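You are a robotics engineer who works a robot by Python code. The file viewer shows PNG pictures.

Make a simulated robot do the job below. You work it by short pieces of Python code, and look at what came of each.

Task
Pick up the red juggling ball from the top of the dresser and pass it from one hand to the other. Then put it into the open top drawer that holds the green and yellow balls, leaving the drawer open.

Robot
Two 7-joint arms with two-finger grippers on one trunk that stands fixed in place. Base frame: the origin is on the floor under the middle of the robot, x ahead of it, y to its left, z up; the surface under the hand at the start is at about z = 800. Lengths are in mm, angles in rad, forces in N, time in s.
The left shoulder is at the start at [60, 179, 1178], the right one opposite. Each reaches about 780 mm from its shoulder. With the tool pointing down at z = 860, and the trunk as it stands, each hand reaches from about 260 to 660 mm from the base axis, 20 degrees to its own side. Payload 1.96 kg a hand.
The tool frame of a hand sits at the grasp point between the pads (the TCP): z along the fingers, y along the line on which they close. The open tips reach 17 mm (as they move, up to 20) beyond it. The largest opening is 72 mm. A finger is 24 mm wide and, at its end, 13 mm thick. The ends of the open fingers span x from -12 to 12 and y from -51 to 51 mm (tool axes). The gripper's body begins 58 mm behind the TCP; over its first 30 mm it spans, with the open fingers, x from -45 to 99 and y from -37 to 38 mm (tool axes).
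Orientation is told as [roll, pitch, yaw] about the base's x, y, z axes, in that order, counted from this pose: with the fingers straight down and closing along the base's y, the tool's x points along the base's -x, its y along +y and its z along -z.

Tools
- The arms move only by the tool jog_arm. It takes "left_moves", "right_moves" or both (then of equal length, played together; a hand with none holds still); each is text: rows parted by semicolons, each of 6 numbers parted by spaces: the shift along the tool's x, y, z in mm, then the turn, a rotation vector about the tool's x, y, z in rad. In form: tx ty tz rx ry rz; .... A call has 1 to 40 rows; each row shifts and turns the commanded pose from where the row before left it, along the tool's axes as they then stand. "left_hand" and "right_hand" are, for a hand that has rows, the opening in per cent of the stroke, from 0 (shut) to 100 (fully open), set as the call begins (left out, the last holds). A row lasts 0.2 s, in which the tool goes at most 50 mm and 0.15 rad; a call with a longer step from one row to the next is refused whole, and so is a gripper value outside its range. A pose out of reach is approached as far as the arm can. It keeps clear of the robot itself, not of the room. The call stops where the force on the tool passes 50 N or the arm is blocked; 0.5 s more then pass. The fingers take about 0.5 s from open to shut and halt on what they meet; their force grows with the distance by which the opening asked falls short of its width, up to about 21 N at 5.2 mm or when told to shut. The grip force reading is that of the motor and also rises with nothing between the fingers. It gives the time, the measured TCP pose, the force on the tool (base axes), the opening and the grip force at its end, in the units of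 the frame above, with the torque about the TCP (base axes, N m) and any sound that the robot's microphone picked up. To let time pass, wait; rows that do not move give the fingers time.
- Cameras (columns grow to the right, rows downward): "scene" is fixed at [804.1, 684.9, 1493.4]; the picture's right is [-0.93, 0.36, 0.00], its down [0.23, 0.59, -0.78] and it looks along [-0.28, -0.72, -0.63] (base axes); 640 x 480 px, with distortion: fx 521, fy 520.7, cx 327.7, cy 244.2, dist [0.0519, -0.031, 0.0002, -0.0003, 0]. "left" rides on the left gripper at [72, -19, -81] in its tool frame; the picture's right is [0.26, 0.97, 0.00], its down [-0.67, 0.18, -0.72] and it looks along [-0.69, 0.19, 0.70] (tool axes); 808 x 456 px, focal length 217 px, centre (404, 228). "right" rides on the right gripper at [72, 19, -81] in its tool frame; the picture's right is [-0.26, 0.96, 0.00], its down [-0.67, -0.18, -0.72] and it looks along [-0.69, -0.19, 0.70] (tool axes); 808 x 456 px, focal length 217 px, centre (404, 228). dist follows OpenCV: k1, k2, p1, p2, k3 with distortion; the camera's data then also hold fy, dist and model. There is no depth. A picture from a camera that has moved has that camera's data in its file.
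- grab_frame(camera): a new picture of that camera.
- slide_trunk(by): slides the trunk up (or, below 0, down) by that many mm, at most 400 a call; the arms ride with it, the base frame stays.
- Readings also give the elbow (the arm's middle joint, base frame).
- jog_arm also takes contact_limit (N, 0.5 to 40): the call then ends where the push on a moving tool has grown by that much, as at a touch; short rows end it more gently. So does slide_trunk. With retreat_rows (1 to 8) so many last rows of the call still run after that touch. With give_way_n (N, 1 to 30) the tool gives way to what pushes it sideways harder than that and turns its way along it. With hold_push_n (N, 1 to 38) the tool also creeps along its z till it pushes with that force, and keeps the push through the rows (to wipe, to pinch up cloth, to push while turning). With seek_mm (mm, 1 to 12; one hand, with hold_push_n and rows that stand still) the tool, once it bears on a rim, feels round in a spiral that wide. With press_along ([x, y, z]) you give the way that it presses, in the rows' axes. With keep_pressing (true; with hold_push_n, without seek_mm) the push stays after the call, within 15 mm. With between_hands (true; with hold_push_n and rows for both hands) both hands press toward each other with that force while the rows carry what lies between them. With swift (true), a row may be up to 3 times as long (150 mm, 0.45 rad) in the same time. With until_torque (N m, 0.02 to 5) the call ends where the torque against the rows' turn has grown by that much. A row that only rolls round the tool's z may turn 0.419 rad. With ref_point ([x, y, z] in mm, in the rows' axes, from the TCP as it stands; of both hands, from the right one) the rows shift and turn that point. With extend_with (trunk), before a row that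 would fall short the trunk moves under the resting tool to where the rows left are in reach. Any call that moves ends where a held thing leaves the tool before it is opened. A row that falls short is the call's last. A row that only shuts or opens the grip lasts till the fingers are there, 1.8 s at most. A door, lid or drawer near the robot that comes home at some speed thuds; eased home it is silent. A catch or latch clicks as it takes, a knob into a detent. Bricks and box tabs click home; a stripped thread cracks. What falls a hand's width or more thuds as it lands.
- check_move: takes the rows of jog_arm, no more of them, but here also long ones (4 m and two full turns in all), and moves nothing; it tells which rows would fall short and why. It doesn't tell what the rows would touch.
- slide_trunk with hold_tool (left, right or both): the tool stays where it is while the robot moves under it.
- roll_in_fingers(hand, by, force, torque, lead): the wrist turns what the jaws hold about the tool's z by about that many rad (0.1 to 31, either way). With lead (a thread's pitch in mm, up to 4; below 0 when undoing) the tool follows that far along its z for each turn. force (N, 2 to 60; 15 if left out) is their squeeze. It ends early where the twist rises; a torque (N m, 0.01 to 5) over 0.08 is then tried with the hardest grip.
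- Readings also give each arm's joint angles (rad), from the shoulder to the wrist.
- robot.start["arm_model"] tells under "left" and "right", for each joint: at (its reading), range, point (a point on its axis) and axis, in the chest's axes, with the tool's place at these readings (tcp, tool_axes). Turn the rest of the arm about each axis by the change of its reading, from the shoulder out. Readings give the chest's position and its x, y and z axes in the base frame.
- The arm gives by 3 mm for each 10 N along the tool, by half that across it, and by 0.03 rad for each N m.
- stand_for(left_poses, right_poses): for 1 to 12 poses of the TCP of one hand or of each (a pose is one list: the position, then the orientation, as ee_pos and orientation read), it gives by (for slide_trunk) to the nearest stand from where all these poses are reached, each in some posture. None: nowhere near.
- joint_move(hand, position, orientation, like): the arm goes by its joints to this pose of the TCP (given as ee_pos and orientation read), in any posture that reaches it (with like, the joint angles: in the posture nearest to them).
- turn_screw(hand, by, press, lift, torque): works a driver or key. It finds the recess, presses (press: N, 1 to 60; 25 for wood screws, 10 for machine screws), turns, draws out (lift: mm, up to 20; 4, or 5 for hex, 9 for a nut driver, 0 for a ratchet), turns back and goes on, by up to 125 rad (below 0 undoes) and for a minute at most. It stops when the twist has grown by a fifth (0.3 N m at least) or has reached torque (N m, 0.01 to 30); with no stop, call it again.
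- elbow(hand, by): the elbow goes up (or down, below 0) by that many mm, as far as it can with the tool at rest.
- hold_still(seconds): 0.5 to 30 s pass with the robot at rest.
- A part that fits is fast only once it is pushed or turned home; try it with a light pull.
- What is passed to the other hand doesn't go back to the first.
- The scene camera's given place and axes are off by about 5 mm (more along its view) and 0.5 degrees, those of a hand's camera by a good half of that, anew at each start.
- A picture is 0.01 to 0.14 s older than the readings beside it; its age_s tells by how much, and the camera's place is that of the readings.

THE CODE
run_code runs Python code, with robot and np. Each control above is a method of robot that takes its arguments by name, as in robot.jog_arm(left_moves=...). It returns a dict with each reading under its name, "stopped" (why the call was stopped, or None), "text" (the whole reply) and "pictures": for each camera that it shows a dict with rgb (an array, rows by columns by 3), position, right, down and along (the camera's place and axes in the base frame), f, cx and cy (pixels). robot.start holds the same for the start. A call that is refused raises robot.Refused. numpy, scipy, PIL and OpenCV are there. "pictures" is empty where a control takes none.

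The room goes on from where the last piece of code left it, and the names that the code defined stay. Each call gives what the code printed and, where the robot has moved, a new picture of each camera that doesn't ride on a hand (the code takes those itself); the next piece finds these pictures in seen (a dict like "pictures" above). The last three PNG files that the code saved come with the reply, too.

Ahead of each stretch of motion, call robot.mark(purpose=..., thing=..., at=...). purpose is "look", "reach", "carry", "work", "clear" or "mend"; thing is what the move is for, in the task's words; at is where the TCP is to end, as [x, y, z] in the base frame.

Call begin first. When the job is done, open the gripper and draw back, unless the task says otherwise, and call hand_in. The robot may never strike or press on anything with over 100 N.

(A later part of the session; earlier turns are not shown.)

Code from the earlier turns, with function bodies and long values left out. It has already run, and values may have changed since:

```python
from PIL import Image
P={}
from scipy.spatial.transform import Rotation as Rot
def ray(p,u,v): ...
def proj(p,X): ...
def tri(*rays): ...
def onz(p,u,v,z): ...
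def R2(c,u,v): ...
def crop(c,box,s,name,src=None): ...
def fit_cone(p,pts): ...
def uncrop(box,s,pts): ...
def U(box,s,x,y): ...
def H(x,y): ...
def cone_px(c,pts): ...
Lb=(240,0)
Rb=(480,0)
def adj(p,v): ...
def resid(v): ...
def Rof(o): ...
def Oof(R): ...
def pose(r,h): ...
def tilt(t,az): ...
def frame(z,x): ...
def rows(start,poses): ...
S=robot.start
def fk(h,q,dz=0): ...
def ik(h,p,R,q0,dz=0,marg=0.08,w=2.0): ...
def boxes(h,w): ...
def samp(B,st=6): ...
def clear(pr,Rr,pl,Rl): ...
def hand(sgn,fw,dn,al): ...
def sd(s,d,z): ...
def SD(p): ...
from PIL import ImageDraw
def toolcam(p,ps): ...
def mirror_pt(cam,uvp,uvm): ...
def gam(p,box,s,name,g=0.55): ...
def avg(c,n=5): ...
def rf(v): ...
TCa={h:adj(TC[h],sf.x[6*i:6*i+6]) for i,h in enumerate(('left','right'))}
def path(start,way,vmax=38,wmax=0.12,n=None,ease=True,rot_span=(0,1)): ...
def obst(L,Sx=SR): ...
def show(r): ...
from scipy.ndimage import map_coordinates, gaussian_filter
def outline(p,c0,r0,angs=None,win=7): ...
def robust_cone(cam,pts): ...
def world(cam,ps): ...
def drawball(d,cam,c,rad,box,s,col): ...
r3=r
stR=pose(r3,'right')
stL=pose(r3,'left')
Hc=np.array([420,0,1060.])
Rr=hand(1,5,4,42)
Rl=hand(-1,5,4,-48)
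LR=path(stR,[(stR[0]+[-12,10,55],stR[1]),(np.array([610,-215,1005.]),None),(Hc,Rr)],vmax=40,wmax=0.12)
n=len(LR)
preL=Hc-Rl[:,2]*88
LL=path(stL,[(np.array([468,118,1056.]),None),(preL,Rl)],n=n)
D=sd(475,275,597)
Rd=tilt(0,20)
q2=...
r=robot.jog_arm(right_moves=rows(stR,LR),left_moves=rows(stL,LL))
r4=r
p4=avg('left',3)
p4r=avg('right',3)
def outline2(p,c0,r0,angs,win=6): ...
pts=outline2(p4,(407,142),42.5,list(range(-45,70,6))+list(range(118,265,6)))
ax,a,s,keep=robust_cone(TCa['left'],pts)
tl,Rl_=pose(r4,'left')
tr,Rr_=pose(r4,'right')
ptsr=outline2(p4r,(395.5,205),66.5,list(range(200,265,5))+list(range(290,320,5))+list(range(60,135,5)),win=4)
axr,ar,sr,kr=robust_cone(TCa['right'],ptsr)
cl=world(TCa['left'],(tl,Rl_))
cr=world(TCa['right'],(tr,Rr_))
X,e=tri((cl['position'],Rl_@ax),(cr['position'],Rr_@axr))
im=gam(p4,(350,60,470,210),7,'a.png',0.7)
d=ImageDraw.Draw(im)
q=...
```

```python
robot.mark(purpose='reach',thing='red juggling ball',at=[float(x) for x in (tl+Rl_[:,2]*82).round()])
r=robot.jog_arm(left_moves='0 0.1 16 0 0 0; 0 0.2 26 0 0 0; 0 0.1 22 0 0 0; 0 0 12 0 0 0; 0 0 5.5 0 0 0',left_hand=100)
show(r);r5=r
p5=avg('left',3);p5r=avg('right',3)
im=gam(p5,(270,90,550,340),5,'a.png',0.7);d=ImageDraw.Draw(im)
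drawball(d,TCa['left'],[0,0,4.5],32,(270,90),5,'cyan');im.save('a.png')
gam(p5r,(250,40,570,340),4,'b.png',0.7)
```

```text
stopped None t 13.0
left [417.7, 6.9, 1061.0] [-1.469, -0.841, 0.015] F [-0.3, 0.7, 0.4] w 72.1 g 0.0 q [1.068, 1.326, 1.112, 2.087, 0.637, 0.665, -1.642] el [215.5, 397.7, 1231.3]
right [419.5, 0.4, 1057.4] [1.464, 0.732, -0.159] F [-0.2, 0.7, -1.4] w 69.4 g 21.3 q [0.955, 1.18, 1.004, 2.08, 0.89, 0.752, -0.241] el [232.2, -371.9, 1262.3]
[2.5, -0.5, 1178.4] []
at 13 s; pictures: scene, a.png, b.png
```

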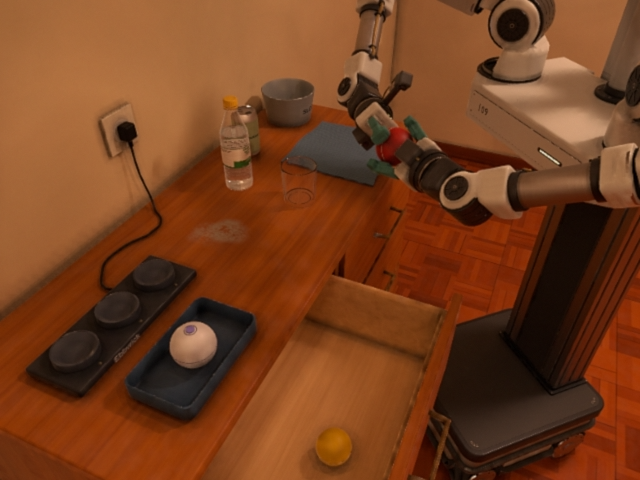

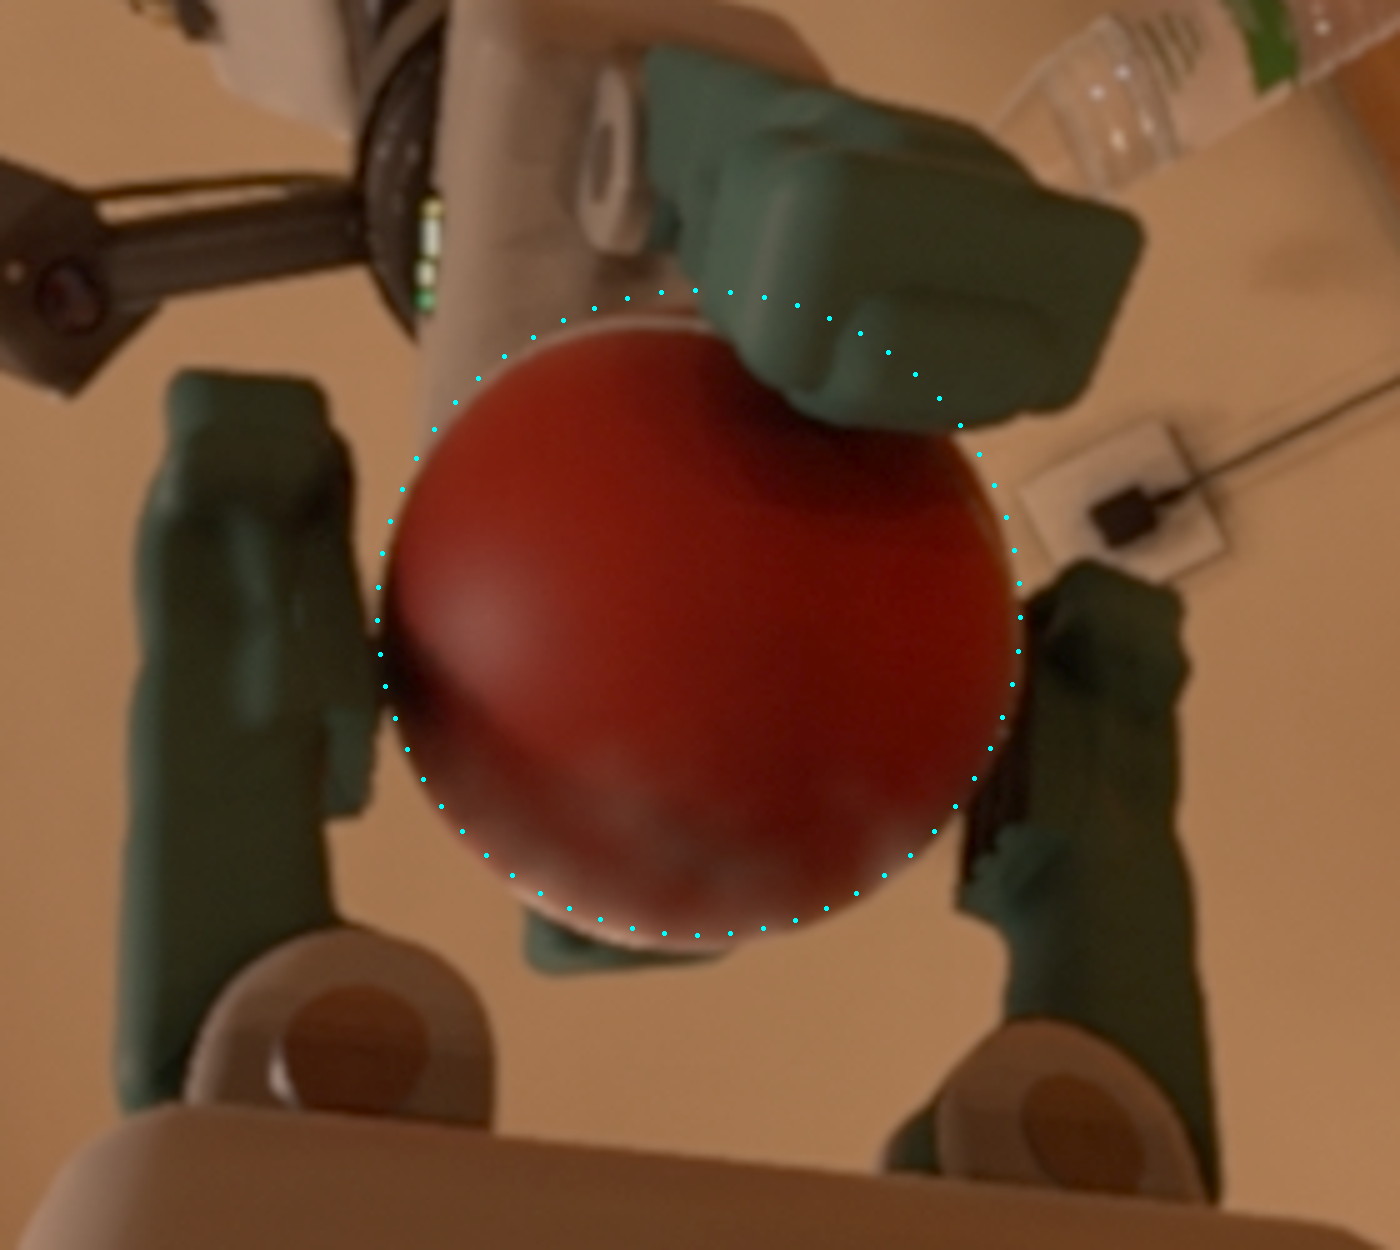

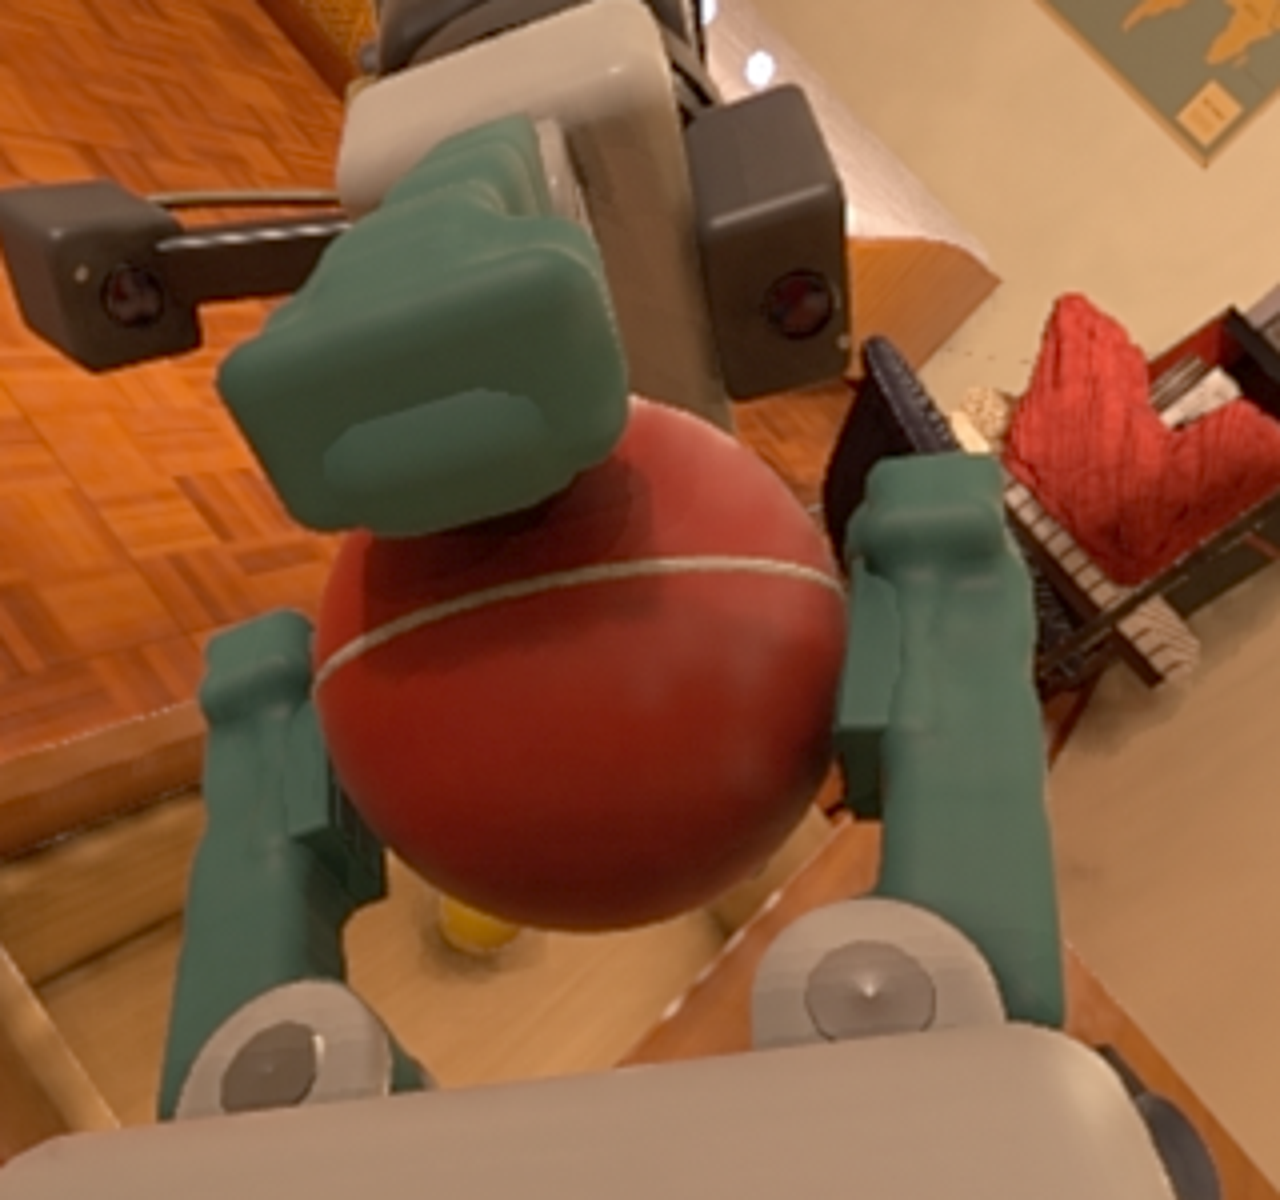

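```python
r=robot.jog_arm(left_moves='0 0 0 0 0 0',left_hand=76)
show(r);r6=r
p6=avg('left',3)
im=gam(p6,(270,90,550,340),5,'a.png',0.7);d=ImageDraw.Draw(im)
drawball(d,TCa['left'],[-1.3,0,4],32,(270,90),5,'cyan');im.save('a.png')
```

```text
stopped None t 13.5
left [418.0, 7.3, 1061.2] [-1.469, -0.841, 0.015] F [0.0, -0.1, -0.7] w 68.0 g 21.5 q [1.068, 1.325, 1.112, 2.086, 0.639, 0.667, -1.641] el [215.5, 397.7, 1231.3]
right [419.6, 0.5, 1057.4] [1.464, 0.732, -0.159] F [-1.1, -0.6, -1.3] w 69.4 g 21.0 q [0.955, 1.18, 1.004, 2.079, 0.89, 0.752, -0.241] el [232.2, -371.9, 1262.3]
[2.4, -0.5, 1178.4] []
at 14 s; pictures: scene, a.png
```

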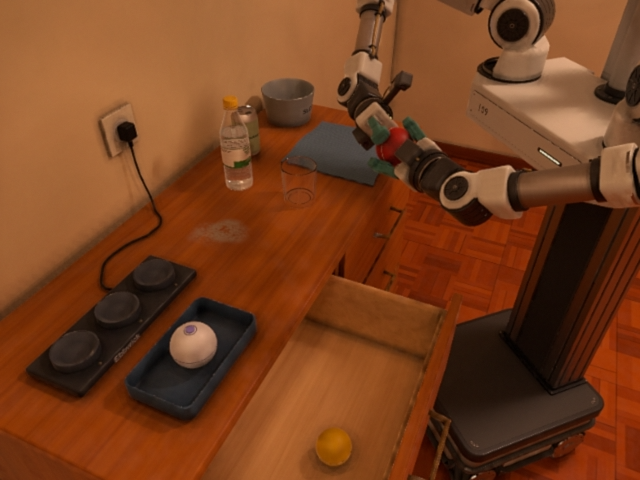

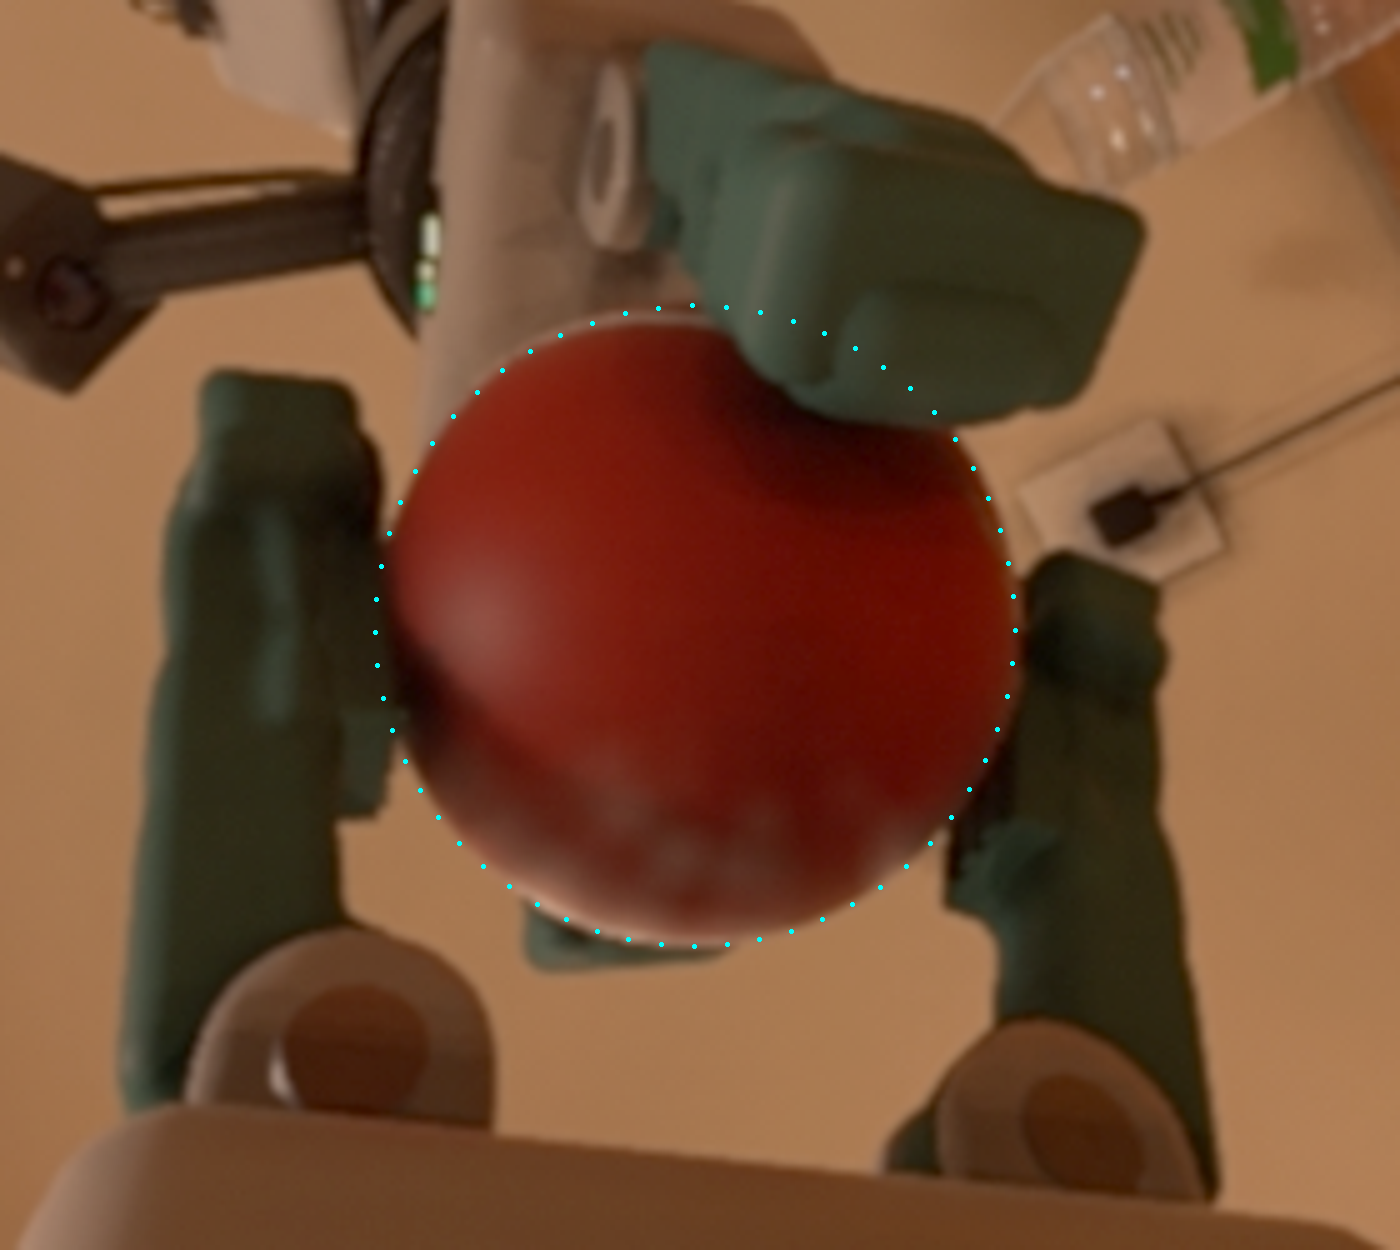

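```python
robot.mark(purpose='clear',thing='red juggling ball',at=[385,-110,1110])
r=robot.jog_arm(right_moves='0 0 0 0 0 0',right_hand=100)
show(r);r7=r
stR=pose(r,'right');stL=pose(r,'left')
zr=stR[1][:,2]
endR=(np.array([385,-110,1110.]),hand(1,5,16,42))
LR=path(stR,[(stR[0]-zr*22,stR[1]),(stR[0]-zr*48,stR[1]),endR],vmax=30)
print(len(LR),[ (stR[1].T@(p-stR[0])).round(1).tolist() for p,R in LR]);print([round(clear(*a,*stL)) for a in LR])
print(robot.check_move(right_moves=rows(stR,LR))['text'])
print(obst([(endR[0]-[0,0,150],endR[1])]))
p7=avg('left',2);im=gam(p7,(270,90,550,340),4,'a.png',0.7);d=ImageDraw.Draw(im)
drawball(d,TCa['left'],[-1.3,0,4],32,(270,90),4,'cyan');im.save('a.png')
```

```text
stopped None t 14.3
left [419.2, 6.8, 1060.4] [-1.469, -0.841, 0.015] F [-0.4, -0.1, -0.9] w 68.0 g 21.3 q [1.07, 1.325, 1.112, 2.086, 0.637, 0.667, -1.641] el [215.5, 397.7, 1231.3]
right [419.2, -0.4, 1057.0] [1.464, 0.732, -0.159] F [0.2, 0.1, 0.6] w 72.0 g 0.0 q [0.955, 1.178, 1.004, 2.079, 0.89, 0.754, -0.239] el [232.2, -371.9, 1262.3]
[2.4, -0.4, 1178.4] []
6 [[0.1, 0.0, -14.1], [-0.5, -0.2, -38.0], [4.6, 1.6, -64.7], [19.6, 6.7, -88.0], [36.6, 12.4, -105.7], [47.6, 16.2, -116.0]]
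[29, 29, 35, 50, 63, 73]
every row is in reach
{'glass': 91, 'bottle': 168, 'minz': 908}
at 14 s; pictures: scene, a.png
```

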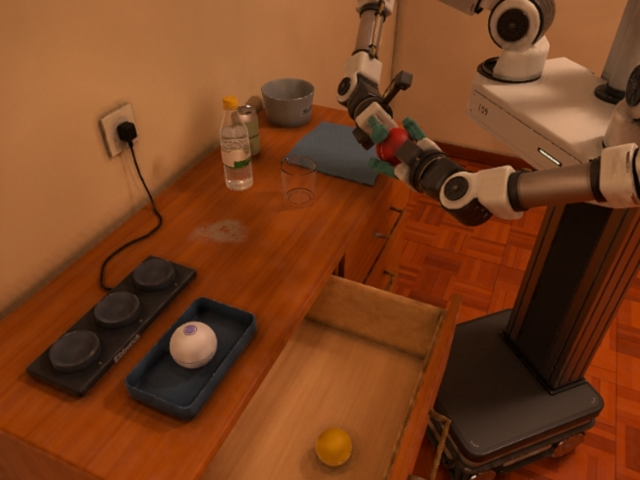

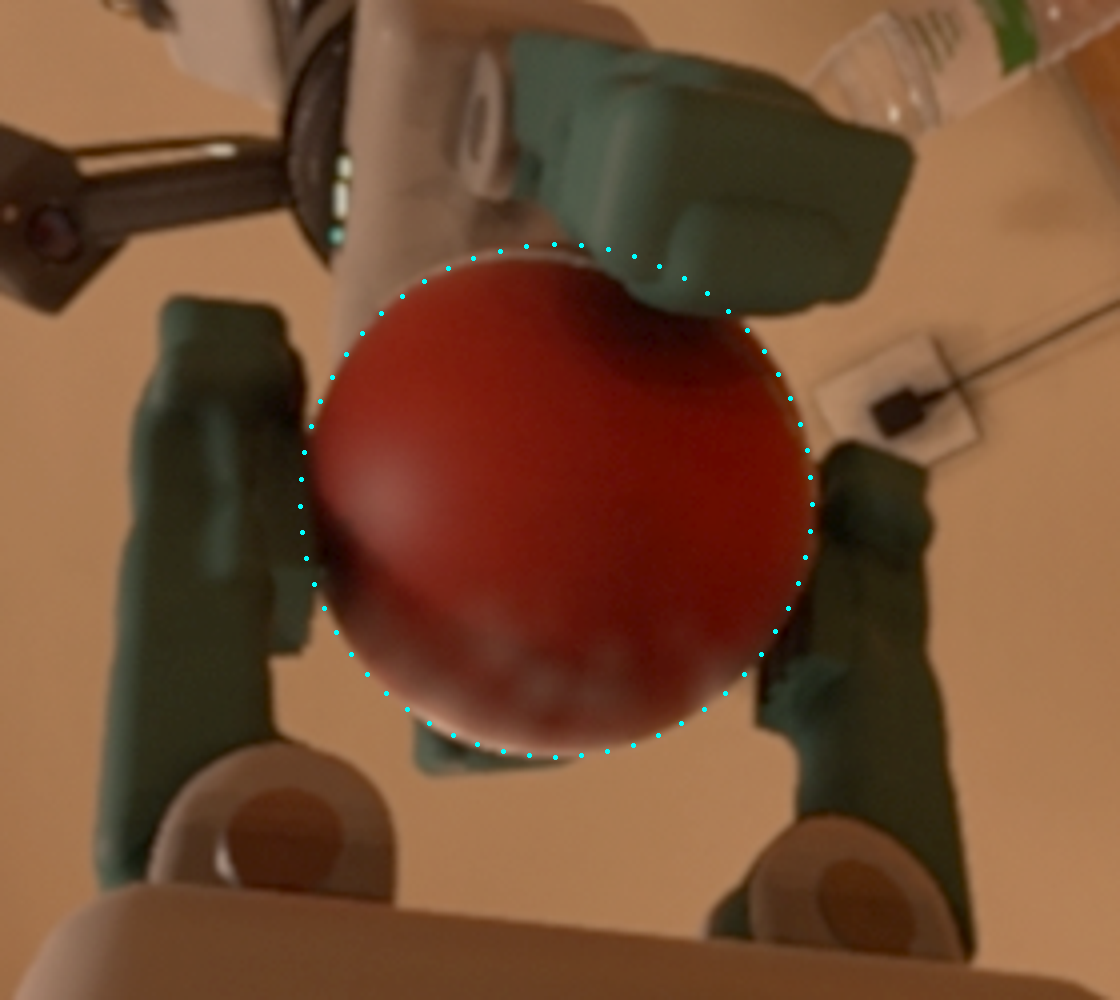

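```python
r=robot.jog_arm(right_moves=rows(stR,LR))
show(r);r8=r
stL=pose(r,'left');stR=pose(r,'right')
D=sd(470,277,600);Rd=tilt(0,22)
top=D.copy();top[2]=770
LL=path(stL,[(np.array([492,95,985.]),None),(np.array([top[0]-2,top[1]-2,855]),Rd),(top,Rd)],vmax=40,wmax=0.125)
print(len(LL));print(np.array([p for p,R in LL]))
SLb=samp(boxes('left',72))
def drawer_clear(L):
    out=[]
    obs_=np.array([[(-400,870),(380,850),(0,800)],[(280,850),(125,163),(540,752)],[(290,310),(160,390),(540,725)],[(562,628),(236,302),(560,630)]],float)
    for p,R in L:
        X=SLb@R.T+p;X=np.c_[(X[:,0]+X[:,1])/2**.5,(X[:,0]-X[:,1])/2**.5,X[:,2]]
        out.append([round(np.linalg.norm(np.maximum(np.maximum(b[:,0]-X,X-b[:,1]),0),axis=1).min()) for b in obs_])
    return np.array(out)
print(drawer_clear(LL).min(0),drawer_clear([(D+[0,0,z],Rd) for z in range(0,171,10)]).min(0),min(clear(*stR,*b) for b in LL))
print(robot.check_move(left_moves=rows(stL,LL+[(top-[0,0,45],Rd)]))['text'])
q2=np.array(r['left_joint angles'])
for b in LL:
    q2,e2=ik('left',*b,q2);print(q2,fk('left',q2)[2][3].round())
```

```text
stopped None t 16.0
left [419.2, 6.3, 1060.5] [-1.467, -0.841, 0.014] F [0.3, -0.8, -0.3] w 68.0 g 20.7 q [1.066, 1.326, 1.11, 2.084, 0.637, 0.668, -1.641] el [215.5, 397.7, 1231.3]
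right [385.5, -110.4, 1110.2] [1.214, 0.665, -0.313] F [0.4, -0.3, 0.1] w 72.0 g 0.1 q [1.452, 0.979, 1.258, 2.201, 0.456, 0.892, 0.192] el [120.4, -404.8, 1319.0]
[0.8, -0.4, 1178.7] []
26
[[ 422.67   10.56 1057.82]
 [ 427.27   16.2  1054.25]
 [ 432.88   23.09 1049.84]
 [ 439.39   31.07 1044.61]
 [ 446.64   39.94 1038.54]
 [ 454.46   49.51 1031.59]
 [ 462.66   59.53 1023.66]
 [ 471.04   69.72 1014.65]
 [ 479.36   79.81 1004.4 ]
 [ 487.39   89.48  992.77]
 [ 494.89   98.45  979.59]
 [ 501.7   106.49  964.88]
 [ 507.73  113.54  948.91]
 [ 512.93  119.55  932.  ]
 [ 517.29  124.53  914.51]
 [ 520.82  128.51  896.81]
 [ 523.55  131.56  879.28]
 [ 525.55  133.75  862.26]
 [ 526.87  135.19  846.09]
 [ 527.67  136.04  830.95]
 [ 528.09  136.48  817.  ]
 [ 528.27  136.64  804.37]
 [ 528.32  136.66  793.21]
 [ 528.29  136.6   783.65]
 [ 528.25  136.53  775.87]
 [ 528.21  136.47  770.  ]]
[ 50  61 115 134] [46 57 47 43] 76.40982969300394
every row is in reach
[ 1.07  1.3   1.1   2.08  0.65  0.65 -1.62] [ 215.  395. 1234.]
[ 1.07  1.27  1.1   2.08  0.65  0.63 -1.59] [ 214.  394. 1242.]
[ 1.07  1.24  1.09  2.08  0.67  0.61 -1.55] [ 212.  392. 1251.]
[ 1.07  1.19  1.07  2.08  0.68  0.59 -1.5 ] [ 211.  388. 1263.]
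[ 1.06  1.14  1.05  2.07  0.69  0.56 -1.45] [ 211.  383. 1275.]
[ 1.04  1.08  1.03  2.07  0.7   0.53 -1.39] [ 212.  375. 1289.]
[ 1.    1.02  0.99  2.05  0.71  0.5  -1.32] [ 214.  365. 1302.]
[ 0.95  0.96  0.94  2.03  0.71  0.48 -1.23] [ 218.  352. 1316.]
[ 0.89  0.9   0.87  2.01  0.71  0.46 -1.13] [ 223.  336. 1328.]
[ 0.8   0.85  0.79  1.98  0.69  0.44 -1.02] [ 231.  318. 1338.]
[ 0.68  0.81  0.68  1.95  0.67  0.42 -0.89] [ 240.  296. 1345.]
[ 0.55  0.78  0.55  1.9   0.63  0.41 -0.75] [ 250.  273. 1349.]
[ 0.4   0.78  0.41  1.85  0.58  0.41 -0.59] [ 261.  248. 1348.]
[ 0.24  0.8   0.26  1.8   0.53  0.42 -0.42] [ 272.  222. 1343.]
[ 0.1   0.84  0.12  1.73  0.47  0.45 -0.25] [ 283.  195. 1334.]
[-0.04  0.9  -0.01  1.65  0.43  0.49 -0.09] [ 293.  170. 1320.]
[-0.15  0.97 -0.12  1.57  0.39  0.55  0.07] [ 301.  147. 1302.]
[-0.23  1.06 -0.2   1.47  0.35  0.62  0.21] [ 307.  127. 1281.]
[-0.26  1.12 -0.23  1.41  0.35  0.65  0.26] [ 312.  120. 1264.]
[-0.25  1.17 -0.22  1.38  0.35  0.63  0.26] [ 316.  121. 1252.]
[-0.24  1.21 -0.22  1.35  0.35  0.62  0.26] [ 320.  122. 1241.]
[-0.24  1.25 -0.21  1.31  0.36  0.61  0.26] [ 322.  123. 1230.]
[-0.23  1.29 -0.21  1.29  0.36  0.6   0.26] [ 324.  123. 1220.]
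[-0.23  1.32 -0.21  1.26  0.36  0.6   0.26] [ 325.  124. 1212.]
[-0.23  1.35 -0.21  1.24  0.36  0.59  0.26] [ 326.  124. 1205.]
[-0.23  1.37 -0.2   1.22  0.36  0.59  0.26] [ 327.  124. 1200.]
at 16 s; pictures: scene
```

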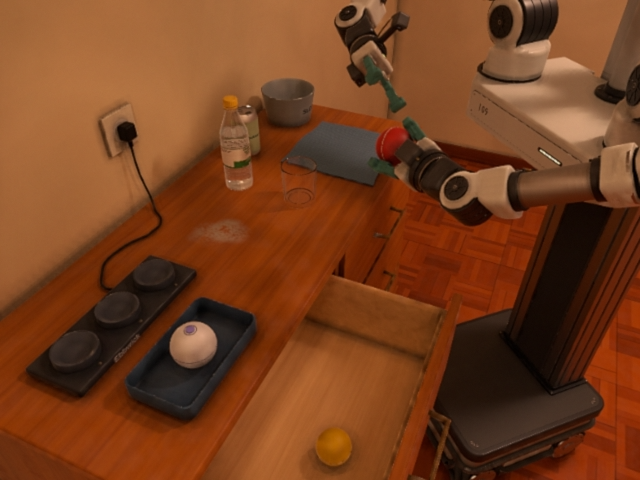

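```python
robot.mark(purpose='carry',thing='red juggling ball',at=[float(x) for x in D.round()])
LL=path(stL,[(np.array([492,95,985.]),None),(np.array([top[0]-2,top[1]-2,855]),Rd),(top,Rd)],vmax=42,wmax=0.14)
r=robot.jog_arm(left_moves=rows(stL,LL))
show(r);r9=r
p9=avg('left',3);gam(p9,(0,0,808,456),2,'a.png',0.7)
```

```text
stopped None t 21.1
left [528.6, 134.9, 769.9] [0.0, 0.001, 0.377] F [0.4, -0.7, -0.5] w 68.0 g 20.9 q [-0.223, 1.356, -0.197, 1.234, 0.354, 0.581, 0.258] el [328.0, 124.7, 1202.6]
right [385.5, -110.3, 1110.0] [1.216, 0.665, -0.311] F [-0.3, 0.7, -0.5] w 72.0 g 0.0 q [1.454, 0.979, 1.26, 2.203, 0.456, 0.892, 0.19] el [120.4, -404.8, 1319.0]
[3.0, -0.5, 1177.7] []
at 21 s; pictures: scene, a.png
```

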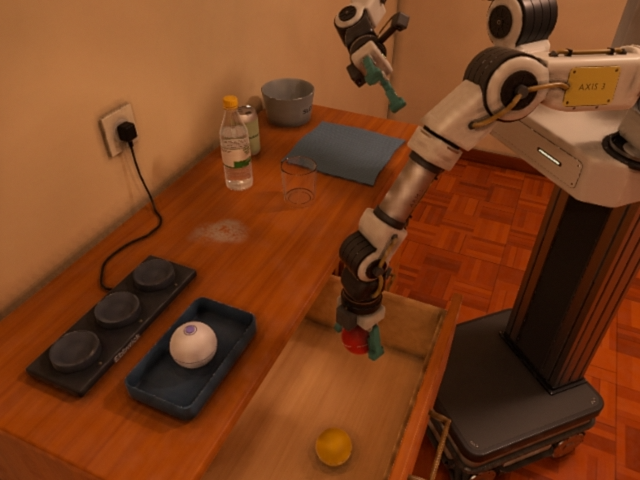

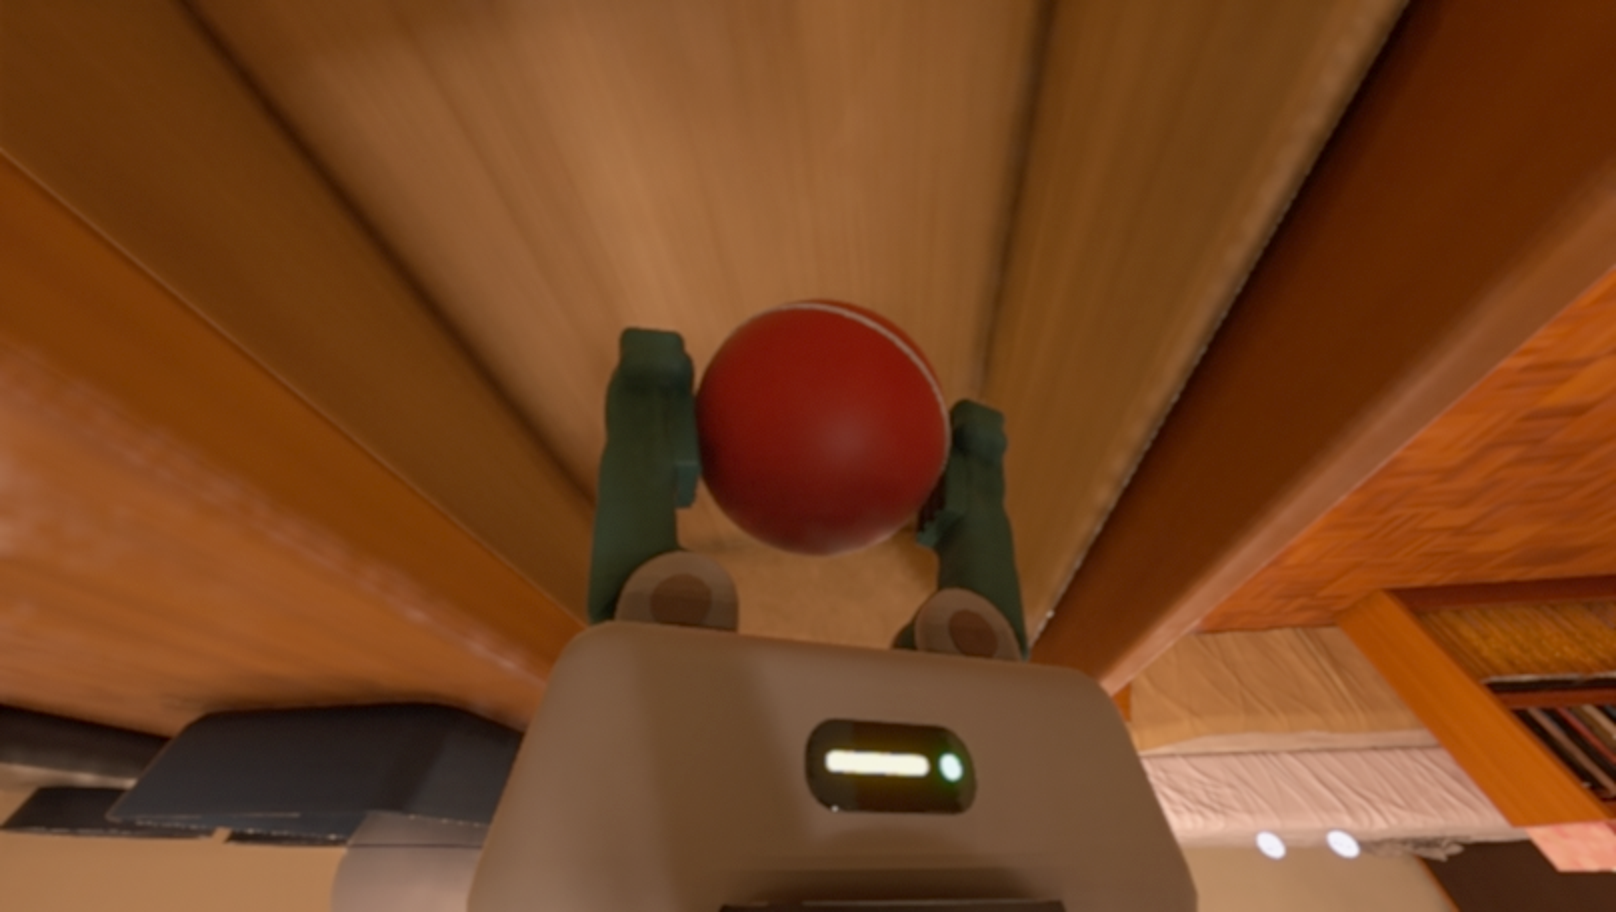

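```python
c9=world(TCa['left'],pose(r9,'left'));cl0=world(TCa['left'],pose(S,'left'));cr0=world(TCa['right'],pose(S,'right'))
def line_dz(views):
    A=[];b=[]
    for cam,pts in views:
        for uv in pts:
            o,d=ray(cam,*uv);o=SD(o);d=SD(d);n=np.array([d[2],-d[1]]);n/=np.linalg.norm(n);A.append(n);b.append(n@o[1:])
    x=np.linalg.lstsq(np.array(A),np.array(b),rcond=None)[0];return x,(np.array(A)@x-b).round(1)
print('front floor edge',line_dz([(c9,[H(1047,0),H(985,380)]),(cl0,[U(Lb,4,1058,698),U(Lb,4,875,0)]),(cr0,[U(Rb,4,1003,408),U(Rb,4,750,0)])]))
print('dresser top edge',[SD(onz(c9,*H(*uv),799)) for uv in [(0,350),(520,665)]])
print('front panel',[SD(onz(c9,*H(*uv),750)) for uv in [(1616,160),(1100,680),(1616,265)]])
print('back floor edge',[SD(onz(c9,*H(*uv),566)) for uv in [(195,0),(590,500)]])
yl0=fit_cone(cl0,uncrop(Lb,4,[(758,530),(868,520),(815,463),(810,585),(775,485),(852,565)]));yr0=fit_cone(cr0,uncrop(Rb,4,[(566,420),(740,368),(690,326),(615,461),(610,355),(700,430)]))
print('yellow',SD(tri((cl0['position'],yl0[0]),(cr0['position'],yr0[0]))[0]),'tcp',SD(pose(r9,'left')[0]))
```

```text
front floor edge (array([164.58, 574.77]), array([ 1.8, -0.1,  1.7, -2.1, -1.7,  0.3]))
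dresser top edge [array([409.9 , 381.21, 799.  ]), array([528.62, 385.09, 799.  ])]
front panel [array([436.47, 118.48, 750.  ]), array([743.71, 116.6 , 750.  ]), array([460.1 ,  95.01, 750.  ])]
back floor edge [array([350.93, 542.63, 566.  ]), array([712.89, 546.  , 566.  ])]
yellow [589.89 271.41 603.46] tcp [469.17 278.39 769.9 ]
at 21 s; pictures: none, as the robot has not moved
```

```python
r=robot.slide_trunk(by=-142)
show(r)
if r['stopped'] is None and 618<r['left_ee_pos'][2]<640:
    r=robot.jog_arm(left_moves='; '.join(['0 0 5 0 0 0']*2+['0 0 3 0 0 0']*8),contact_limit=3)
    show(r)
r10=r
p10=avg('left',3);gam(p10,(0,0,808,456),2,'a.png',0.7)
```

```text
stopped None t 23.5
left [526.6, 135.8, 628.7] [0.0, 0.001, 0.377] F [-1.0, -0.8, 0.2] w 68.0 g 21.2 q [-0.234, 1.354, -0.211, 1.237, 0.377, 0.585, 0.246] el [326.4, 124.1, 1059.7]
right [387.0, -110.6, 969.2] [1.216, 0.665, -0.311] F [0.2, -0.4, 0.1] w 72.0 g 0.0 q [1.459, 0.983, 1.267, 2.203, 0.449, 0.892, 0.199] el [120.3, -404.1, 1176.6]
[1.7, -0.9, 1033.7] []
stopped stopped in row 9 (left hand): the force on the tool changed by as much as was asked; the commanded pose now lies on the row's line, as far along as the tool got t 25.7
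left [528.2, 136.1, 603.6] [0.002, 0.001, 0.377] F [-0.2, 0.7, 0.0] w 68.0 g 20.8 q [-0.227, 1.438, -0.206, 1.159, 0.377, 0.578, 0.255] el [327.7, 122.5, 1036.1]
right [387.2, -110.6, 968.7] [1.217, 0.664, -0.31] F [0.4, 0.4, -0.2] w 72.0 g 0.1 q [1.457, 0.984, 1.265, 2.201, 0.449, 0.892, 0.197] el [118.0, -402.8, 1177.4]
[1.7, -0.9, 1033.6] []
at 26 s; pictures: scene, a.png
```

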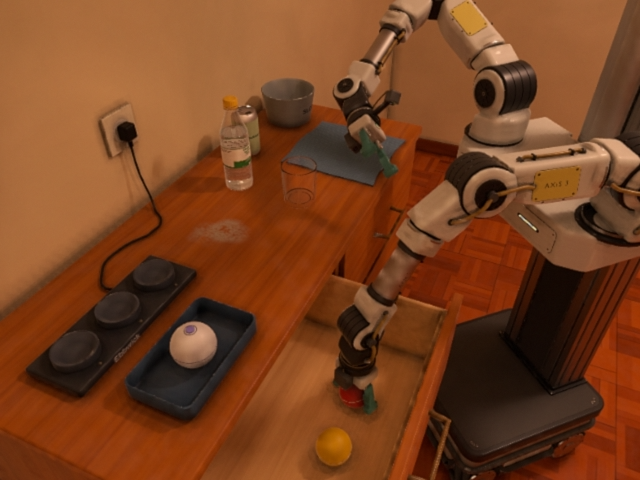

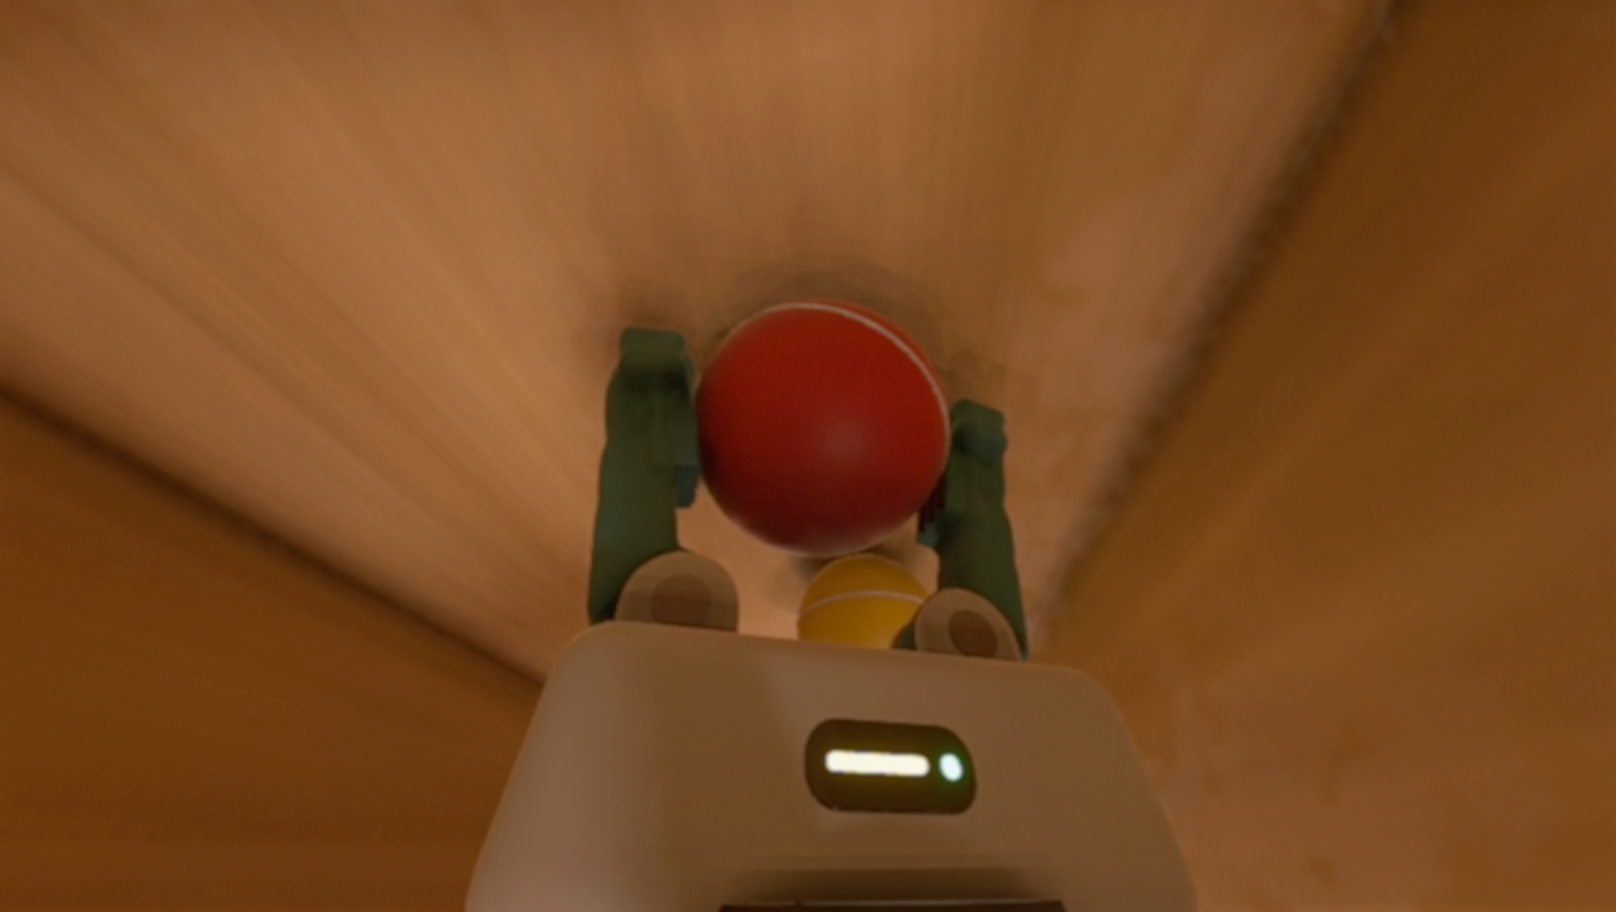

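```python
robot.mark(purpose='clear',thing='red juggling ball',at=[505,145,900])
r=robot.jog_arm(left_moves='0 0 0 0 0 0',left_hand=100)
show(r)
stL=pose(r,'left')
LL=path(stL,[(stL[0]+[0,0,70],stL[1]),(stL[0]+[-1,0,160],stL[1]),(np.array([505,145,900.]),stL[1])],vmax=42)
chk=robot.check_move(left_moves=rows(stL,LL))['text'];print(len(LL),chk,drawer_clear(LL).min(0),[(p-stL[0]).round(1).tolist() for p,R in LL[:4]])
if r['left_gripper_width']>71 and 'short' not in chk:
    r=robot.jog_arm(left_moves=rows(stL,LL));show(r)
r11=r
p11=avg('left',3);gam(p11,(0,0,808,456),2,'a.png',0.7)
```

```text
stopped None t 26.9
left [527.3, 137.1, 604.5] [0.002, 0.001, 0.377] F [0.8, -0.2, 0.1] w 72.1 g 0.0 q [-0.227, 1.438, -0.206, 1.159, 0.377, 0.579, 0.255] el [327.7, 122.5, 1036.1]
right [387.1, -110.6, 968.7] [1.217, 0.664, -0.31] F [0.0, 0.3, 0.3] w 72.0 g 0.0 q [1.457, 0.984, 1.265, 2.201, 0.449, 0.892, 0.197] el [121.9, -401.9, 1176.2]
[1.7, -1.0, 1033.7] []
10 every row is in reach [47 56 47 59] [[-0.1, 0.0, 15.8], [-0.1, 0.1, 40.9], [0.0, -0.0, 73.0], [0.3, -0.3, 109.7]]
stopped None t 29.4
left [504.6, 146.2, 901.0] [0.002, -0.001, 0.377] F [0.1, -0.3, 0.4] w 72.1 g 0.1 q [-0.337, 0.576, -0.337, 1.651, 0.222, 0.949, 0.298] el [228.8, 131.7, 1243.2]
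right [385.2, -110.9, 969.4] [1.217, 0.664, -0.31] F [0.3, 0.5, -0.1] w 72.0 g 0.0 q [1.456, 0.984, 1.264, 2.199, 0.449, 0.892, 0.199] el [117.6, -406.2, 1175.9]
[1.4, -0.9, 1033.7] []
at 29 s; pictures: scene, a.png
```

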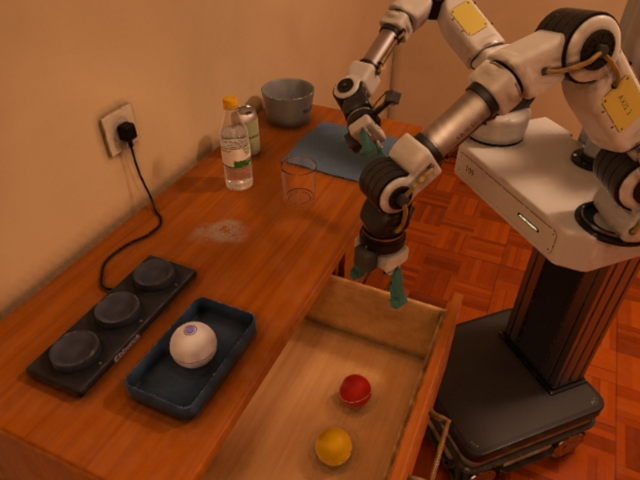

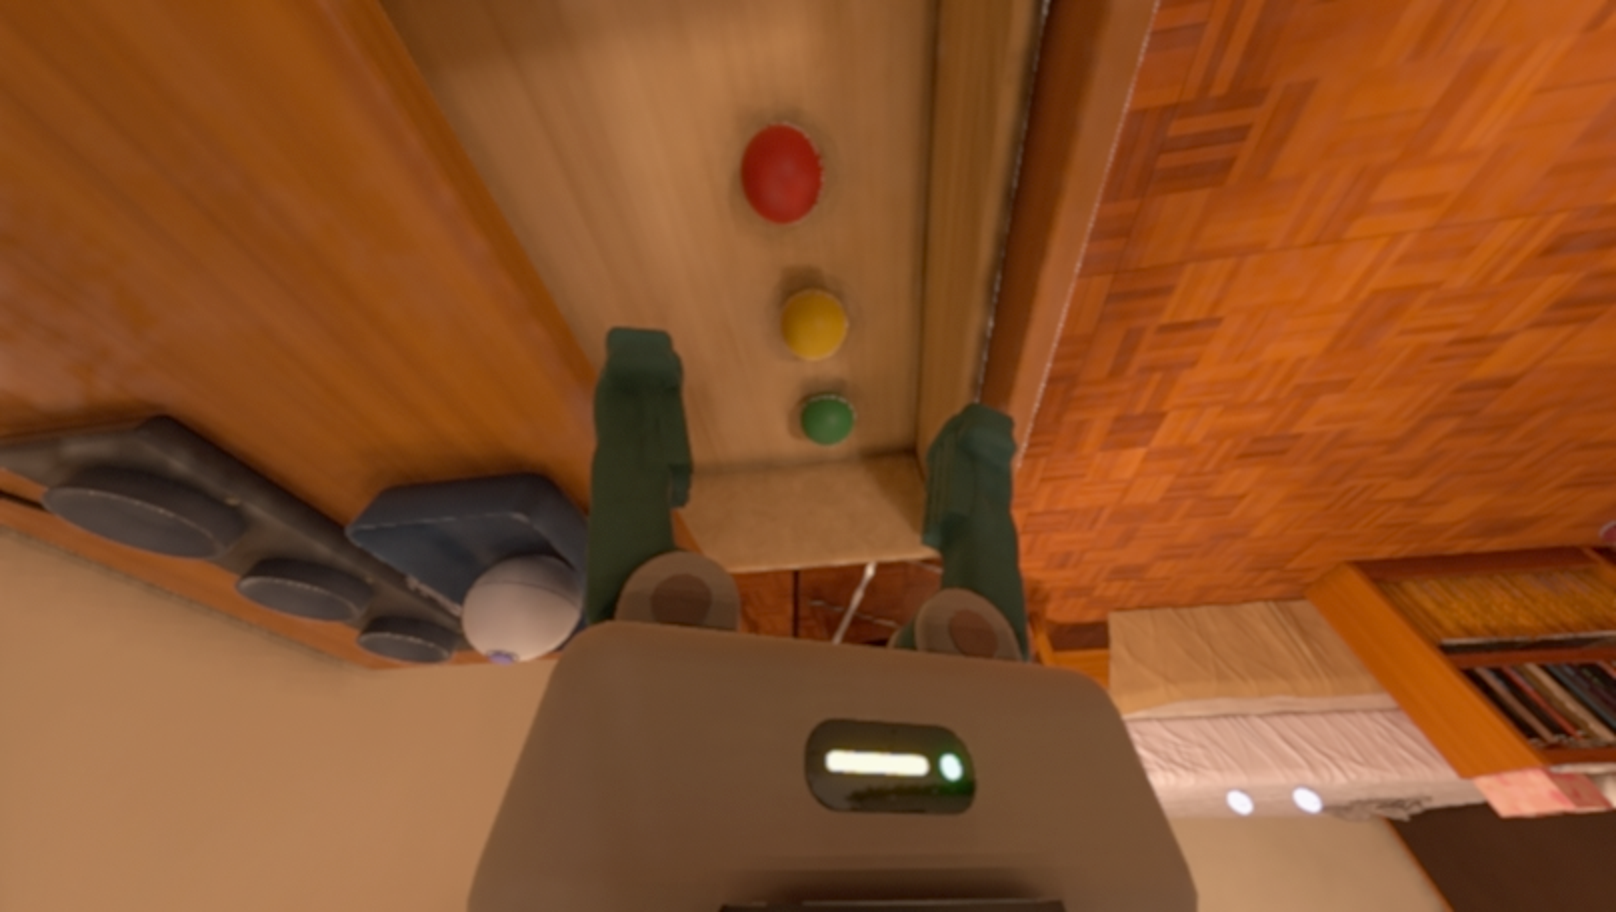

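```python
import time
def redc(p,box):
    a=p['rgb'][box[1]:box[3],box[0]:box[2]].astype(float);m=(a[...,1]/(a[...,0]+1)<0.25)&(a[...,0]>50);y,x=np.nonzero(m);return x.mean()+box[0],y.mean()+box[1]
for i in range(3):
    g=robot.grab_frame(camera='left');p=g['pictures']['left'];c=redc(p,(340,40,450,130));print(g.get('clock'),np.round(c,1),onz(p,*c,600));time.sleep(0.7)
ps=avg('scene',2)
im=Image.new('RGB',(1280,480));im.paste(Image.fromarray(P['scene']['rgb']),(0,0));im.paste(Image.fromarray(ps['rgb']),(640,0));im.save('a.png')
```

```text
None [390.2  86.8] [528.49 136.92 600.  ]
None [390.2  86.8] [528.53 136.91 600.  ]
None [390.2  86.8] [528.57 136.93 600.  ]
at 29 s; pictures: a.png
```

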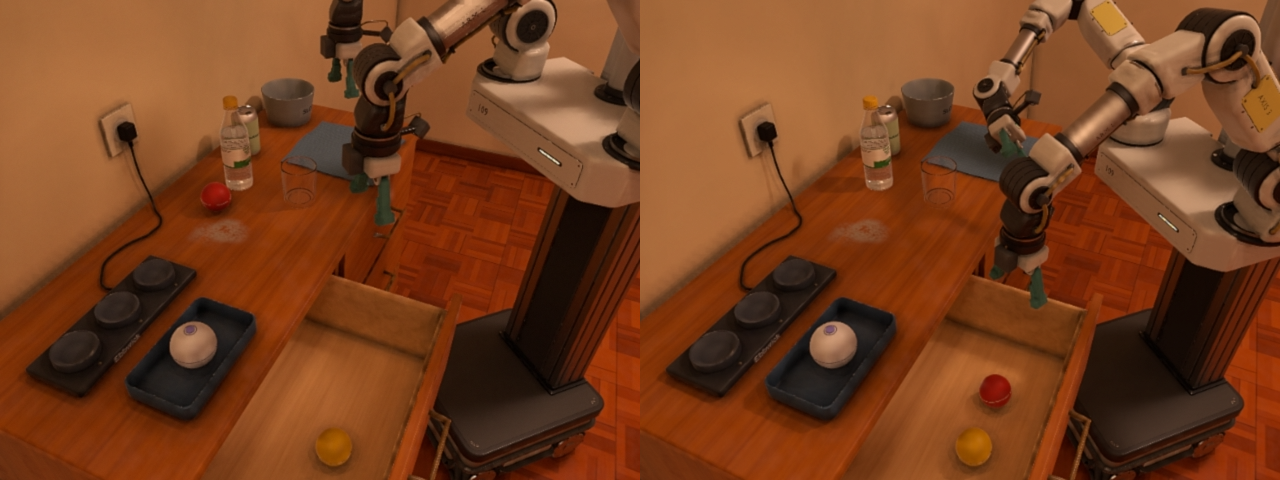

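Request:
hand_in()

```text
Handed in.
```

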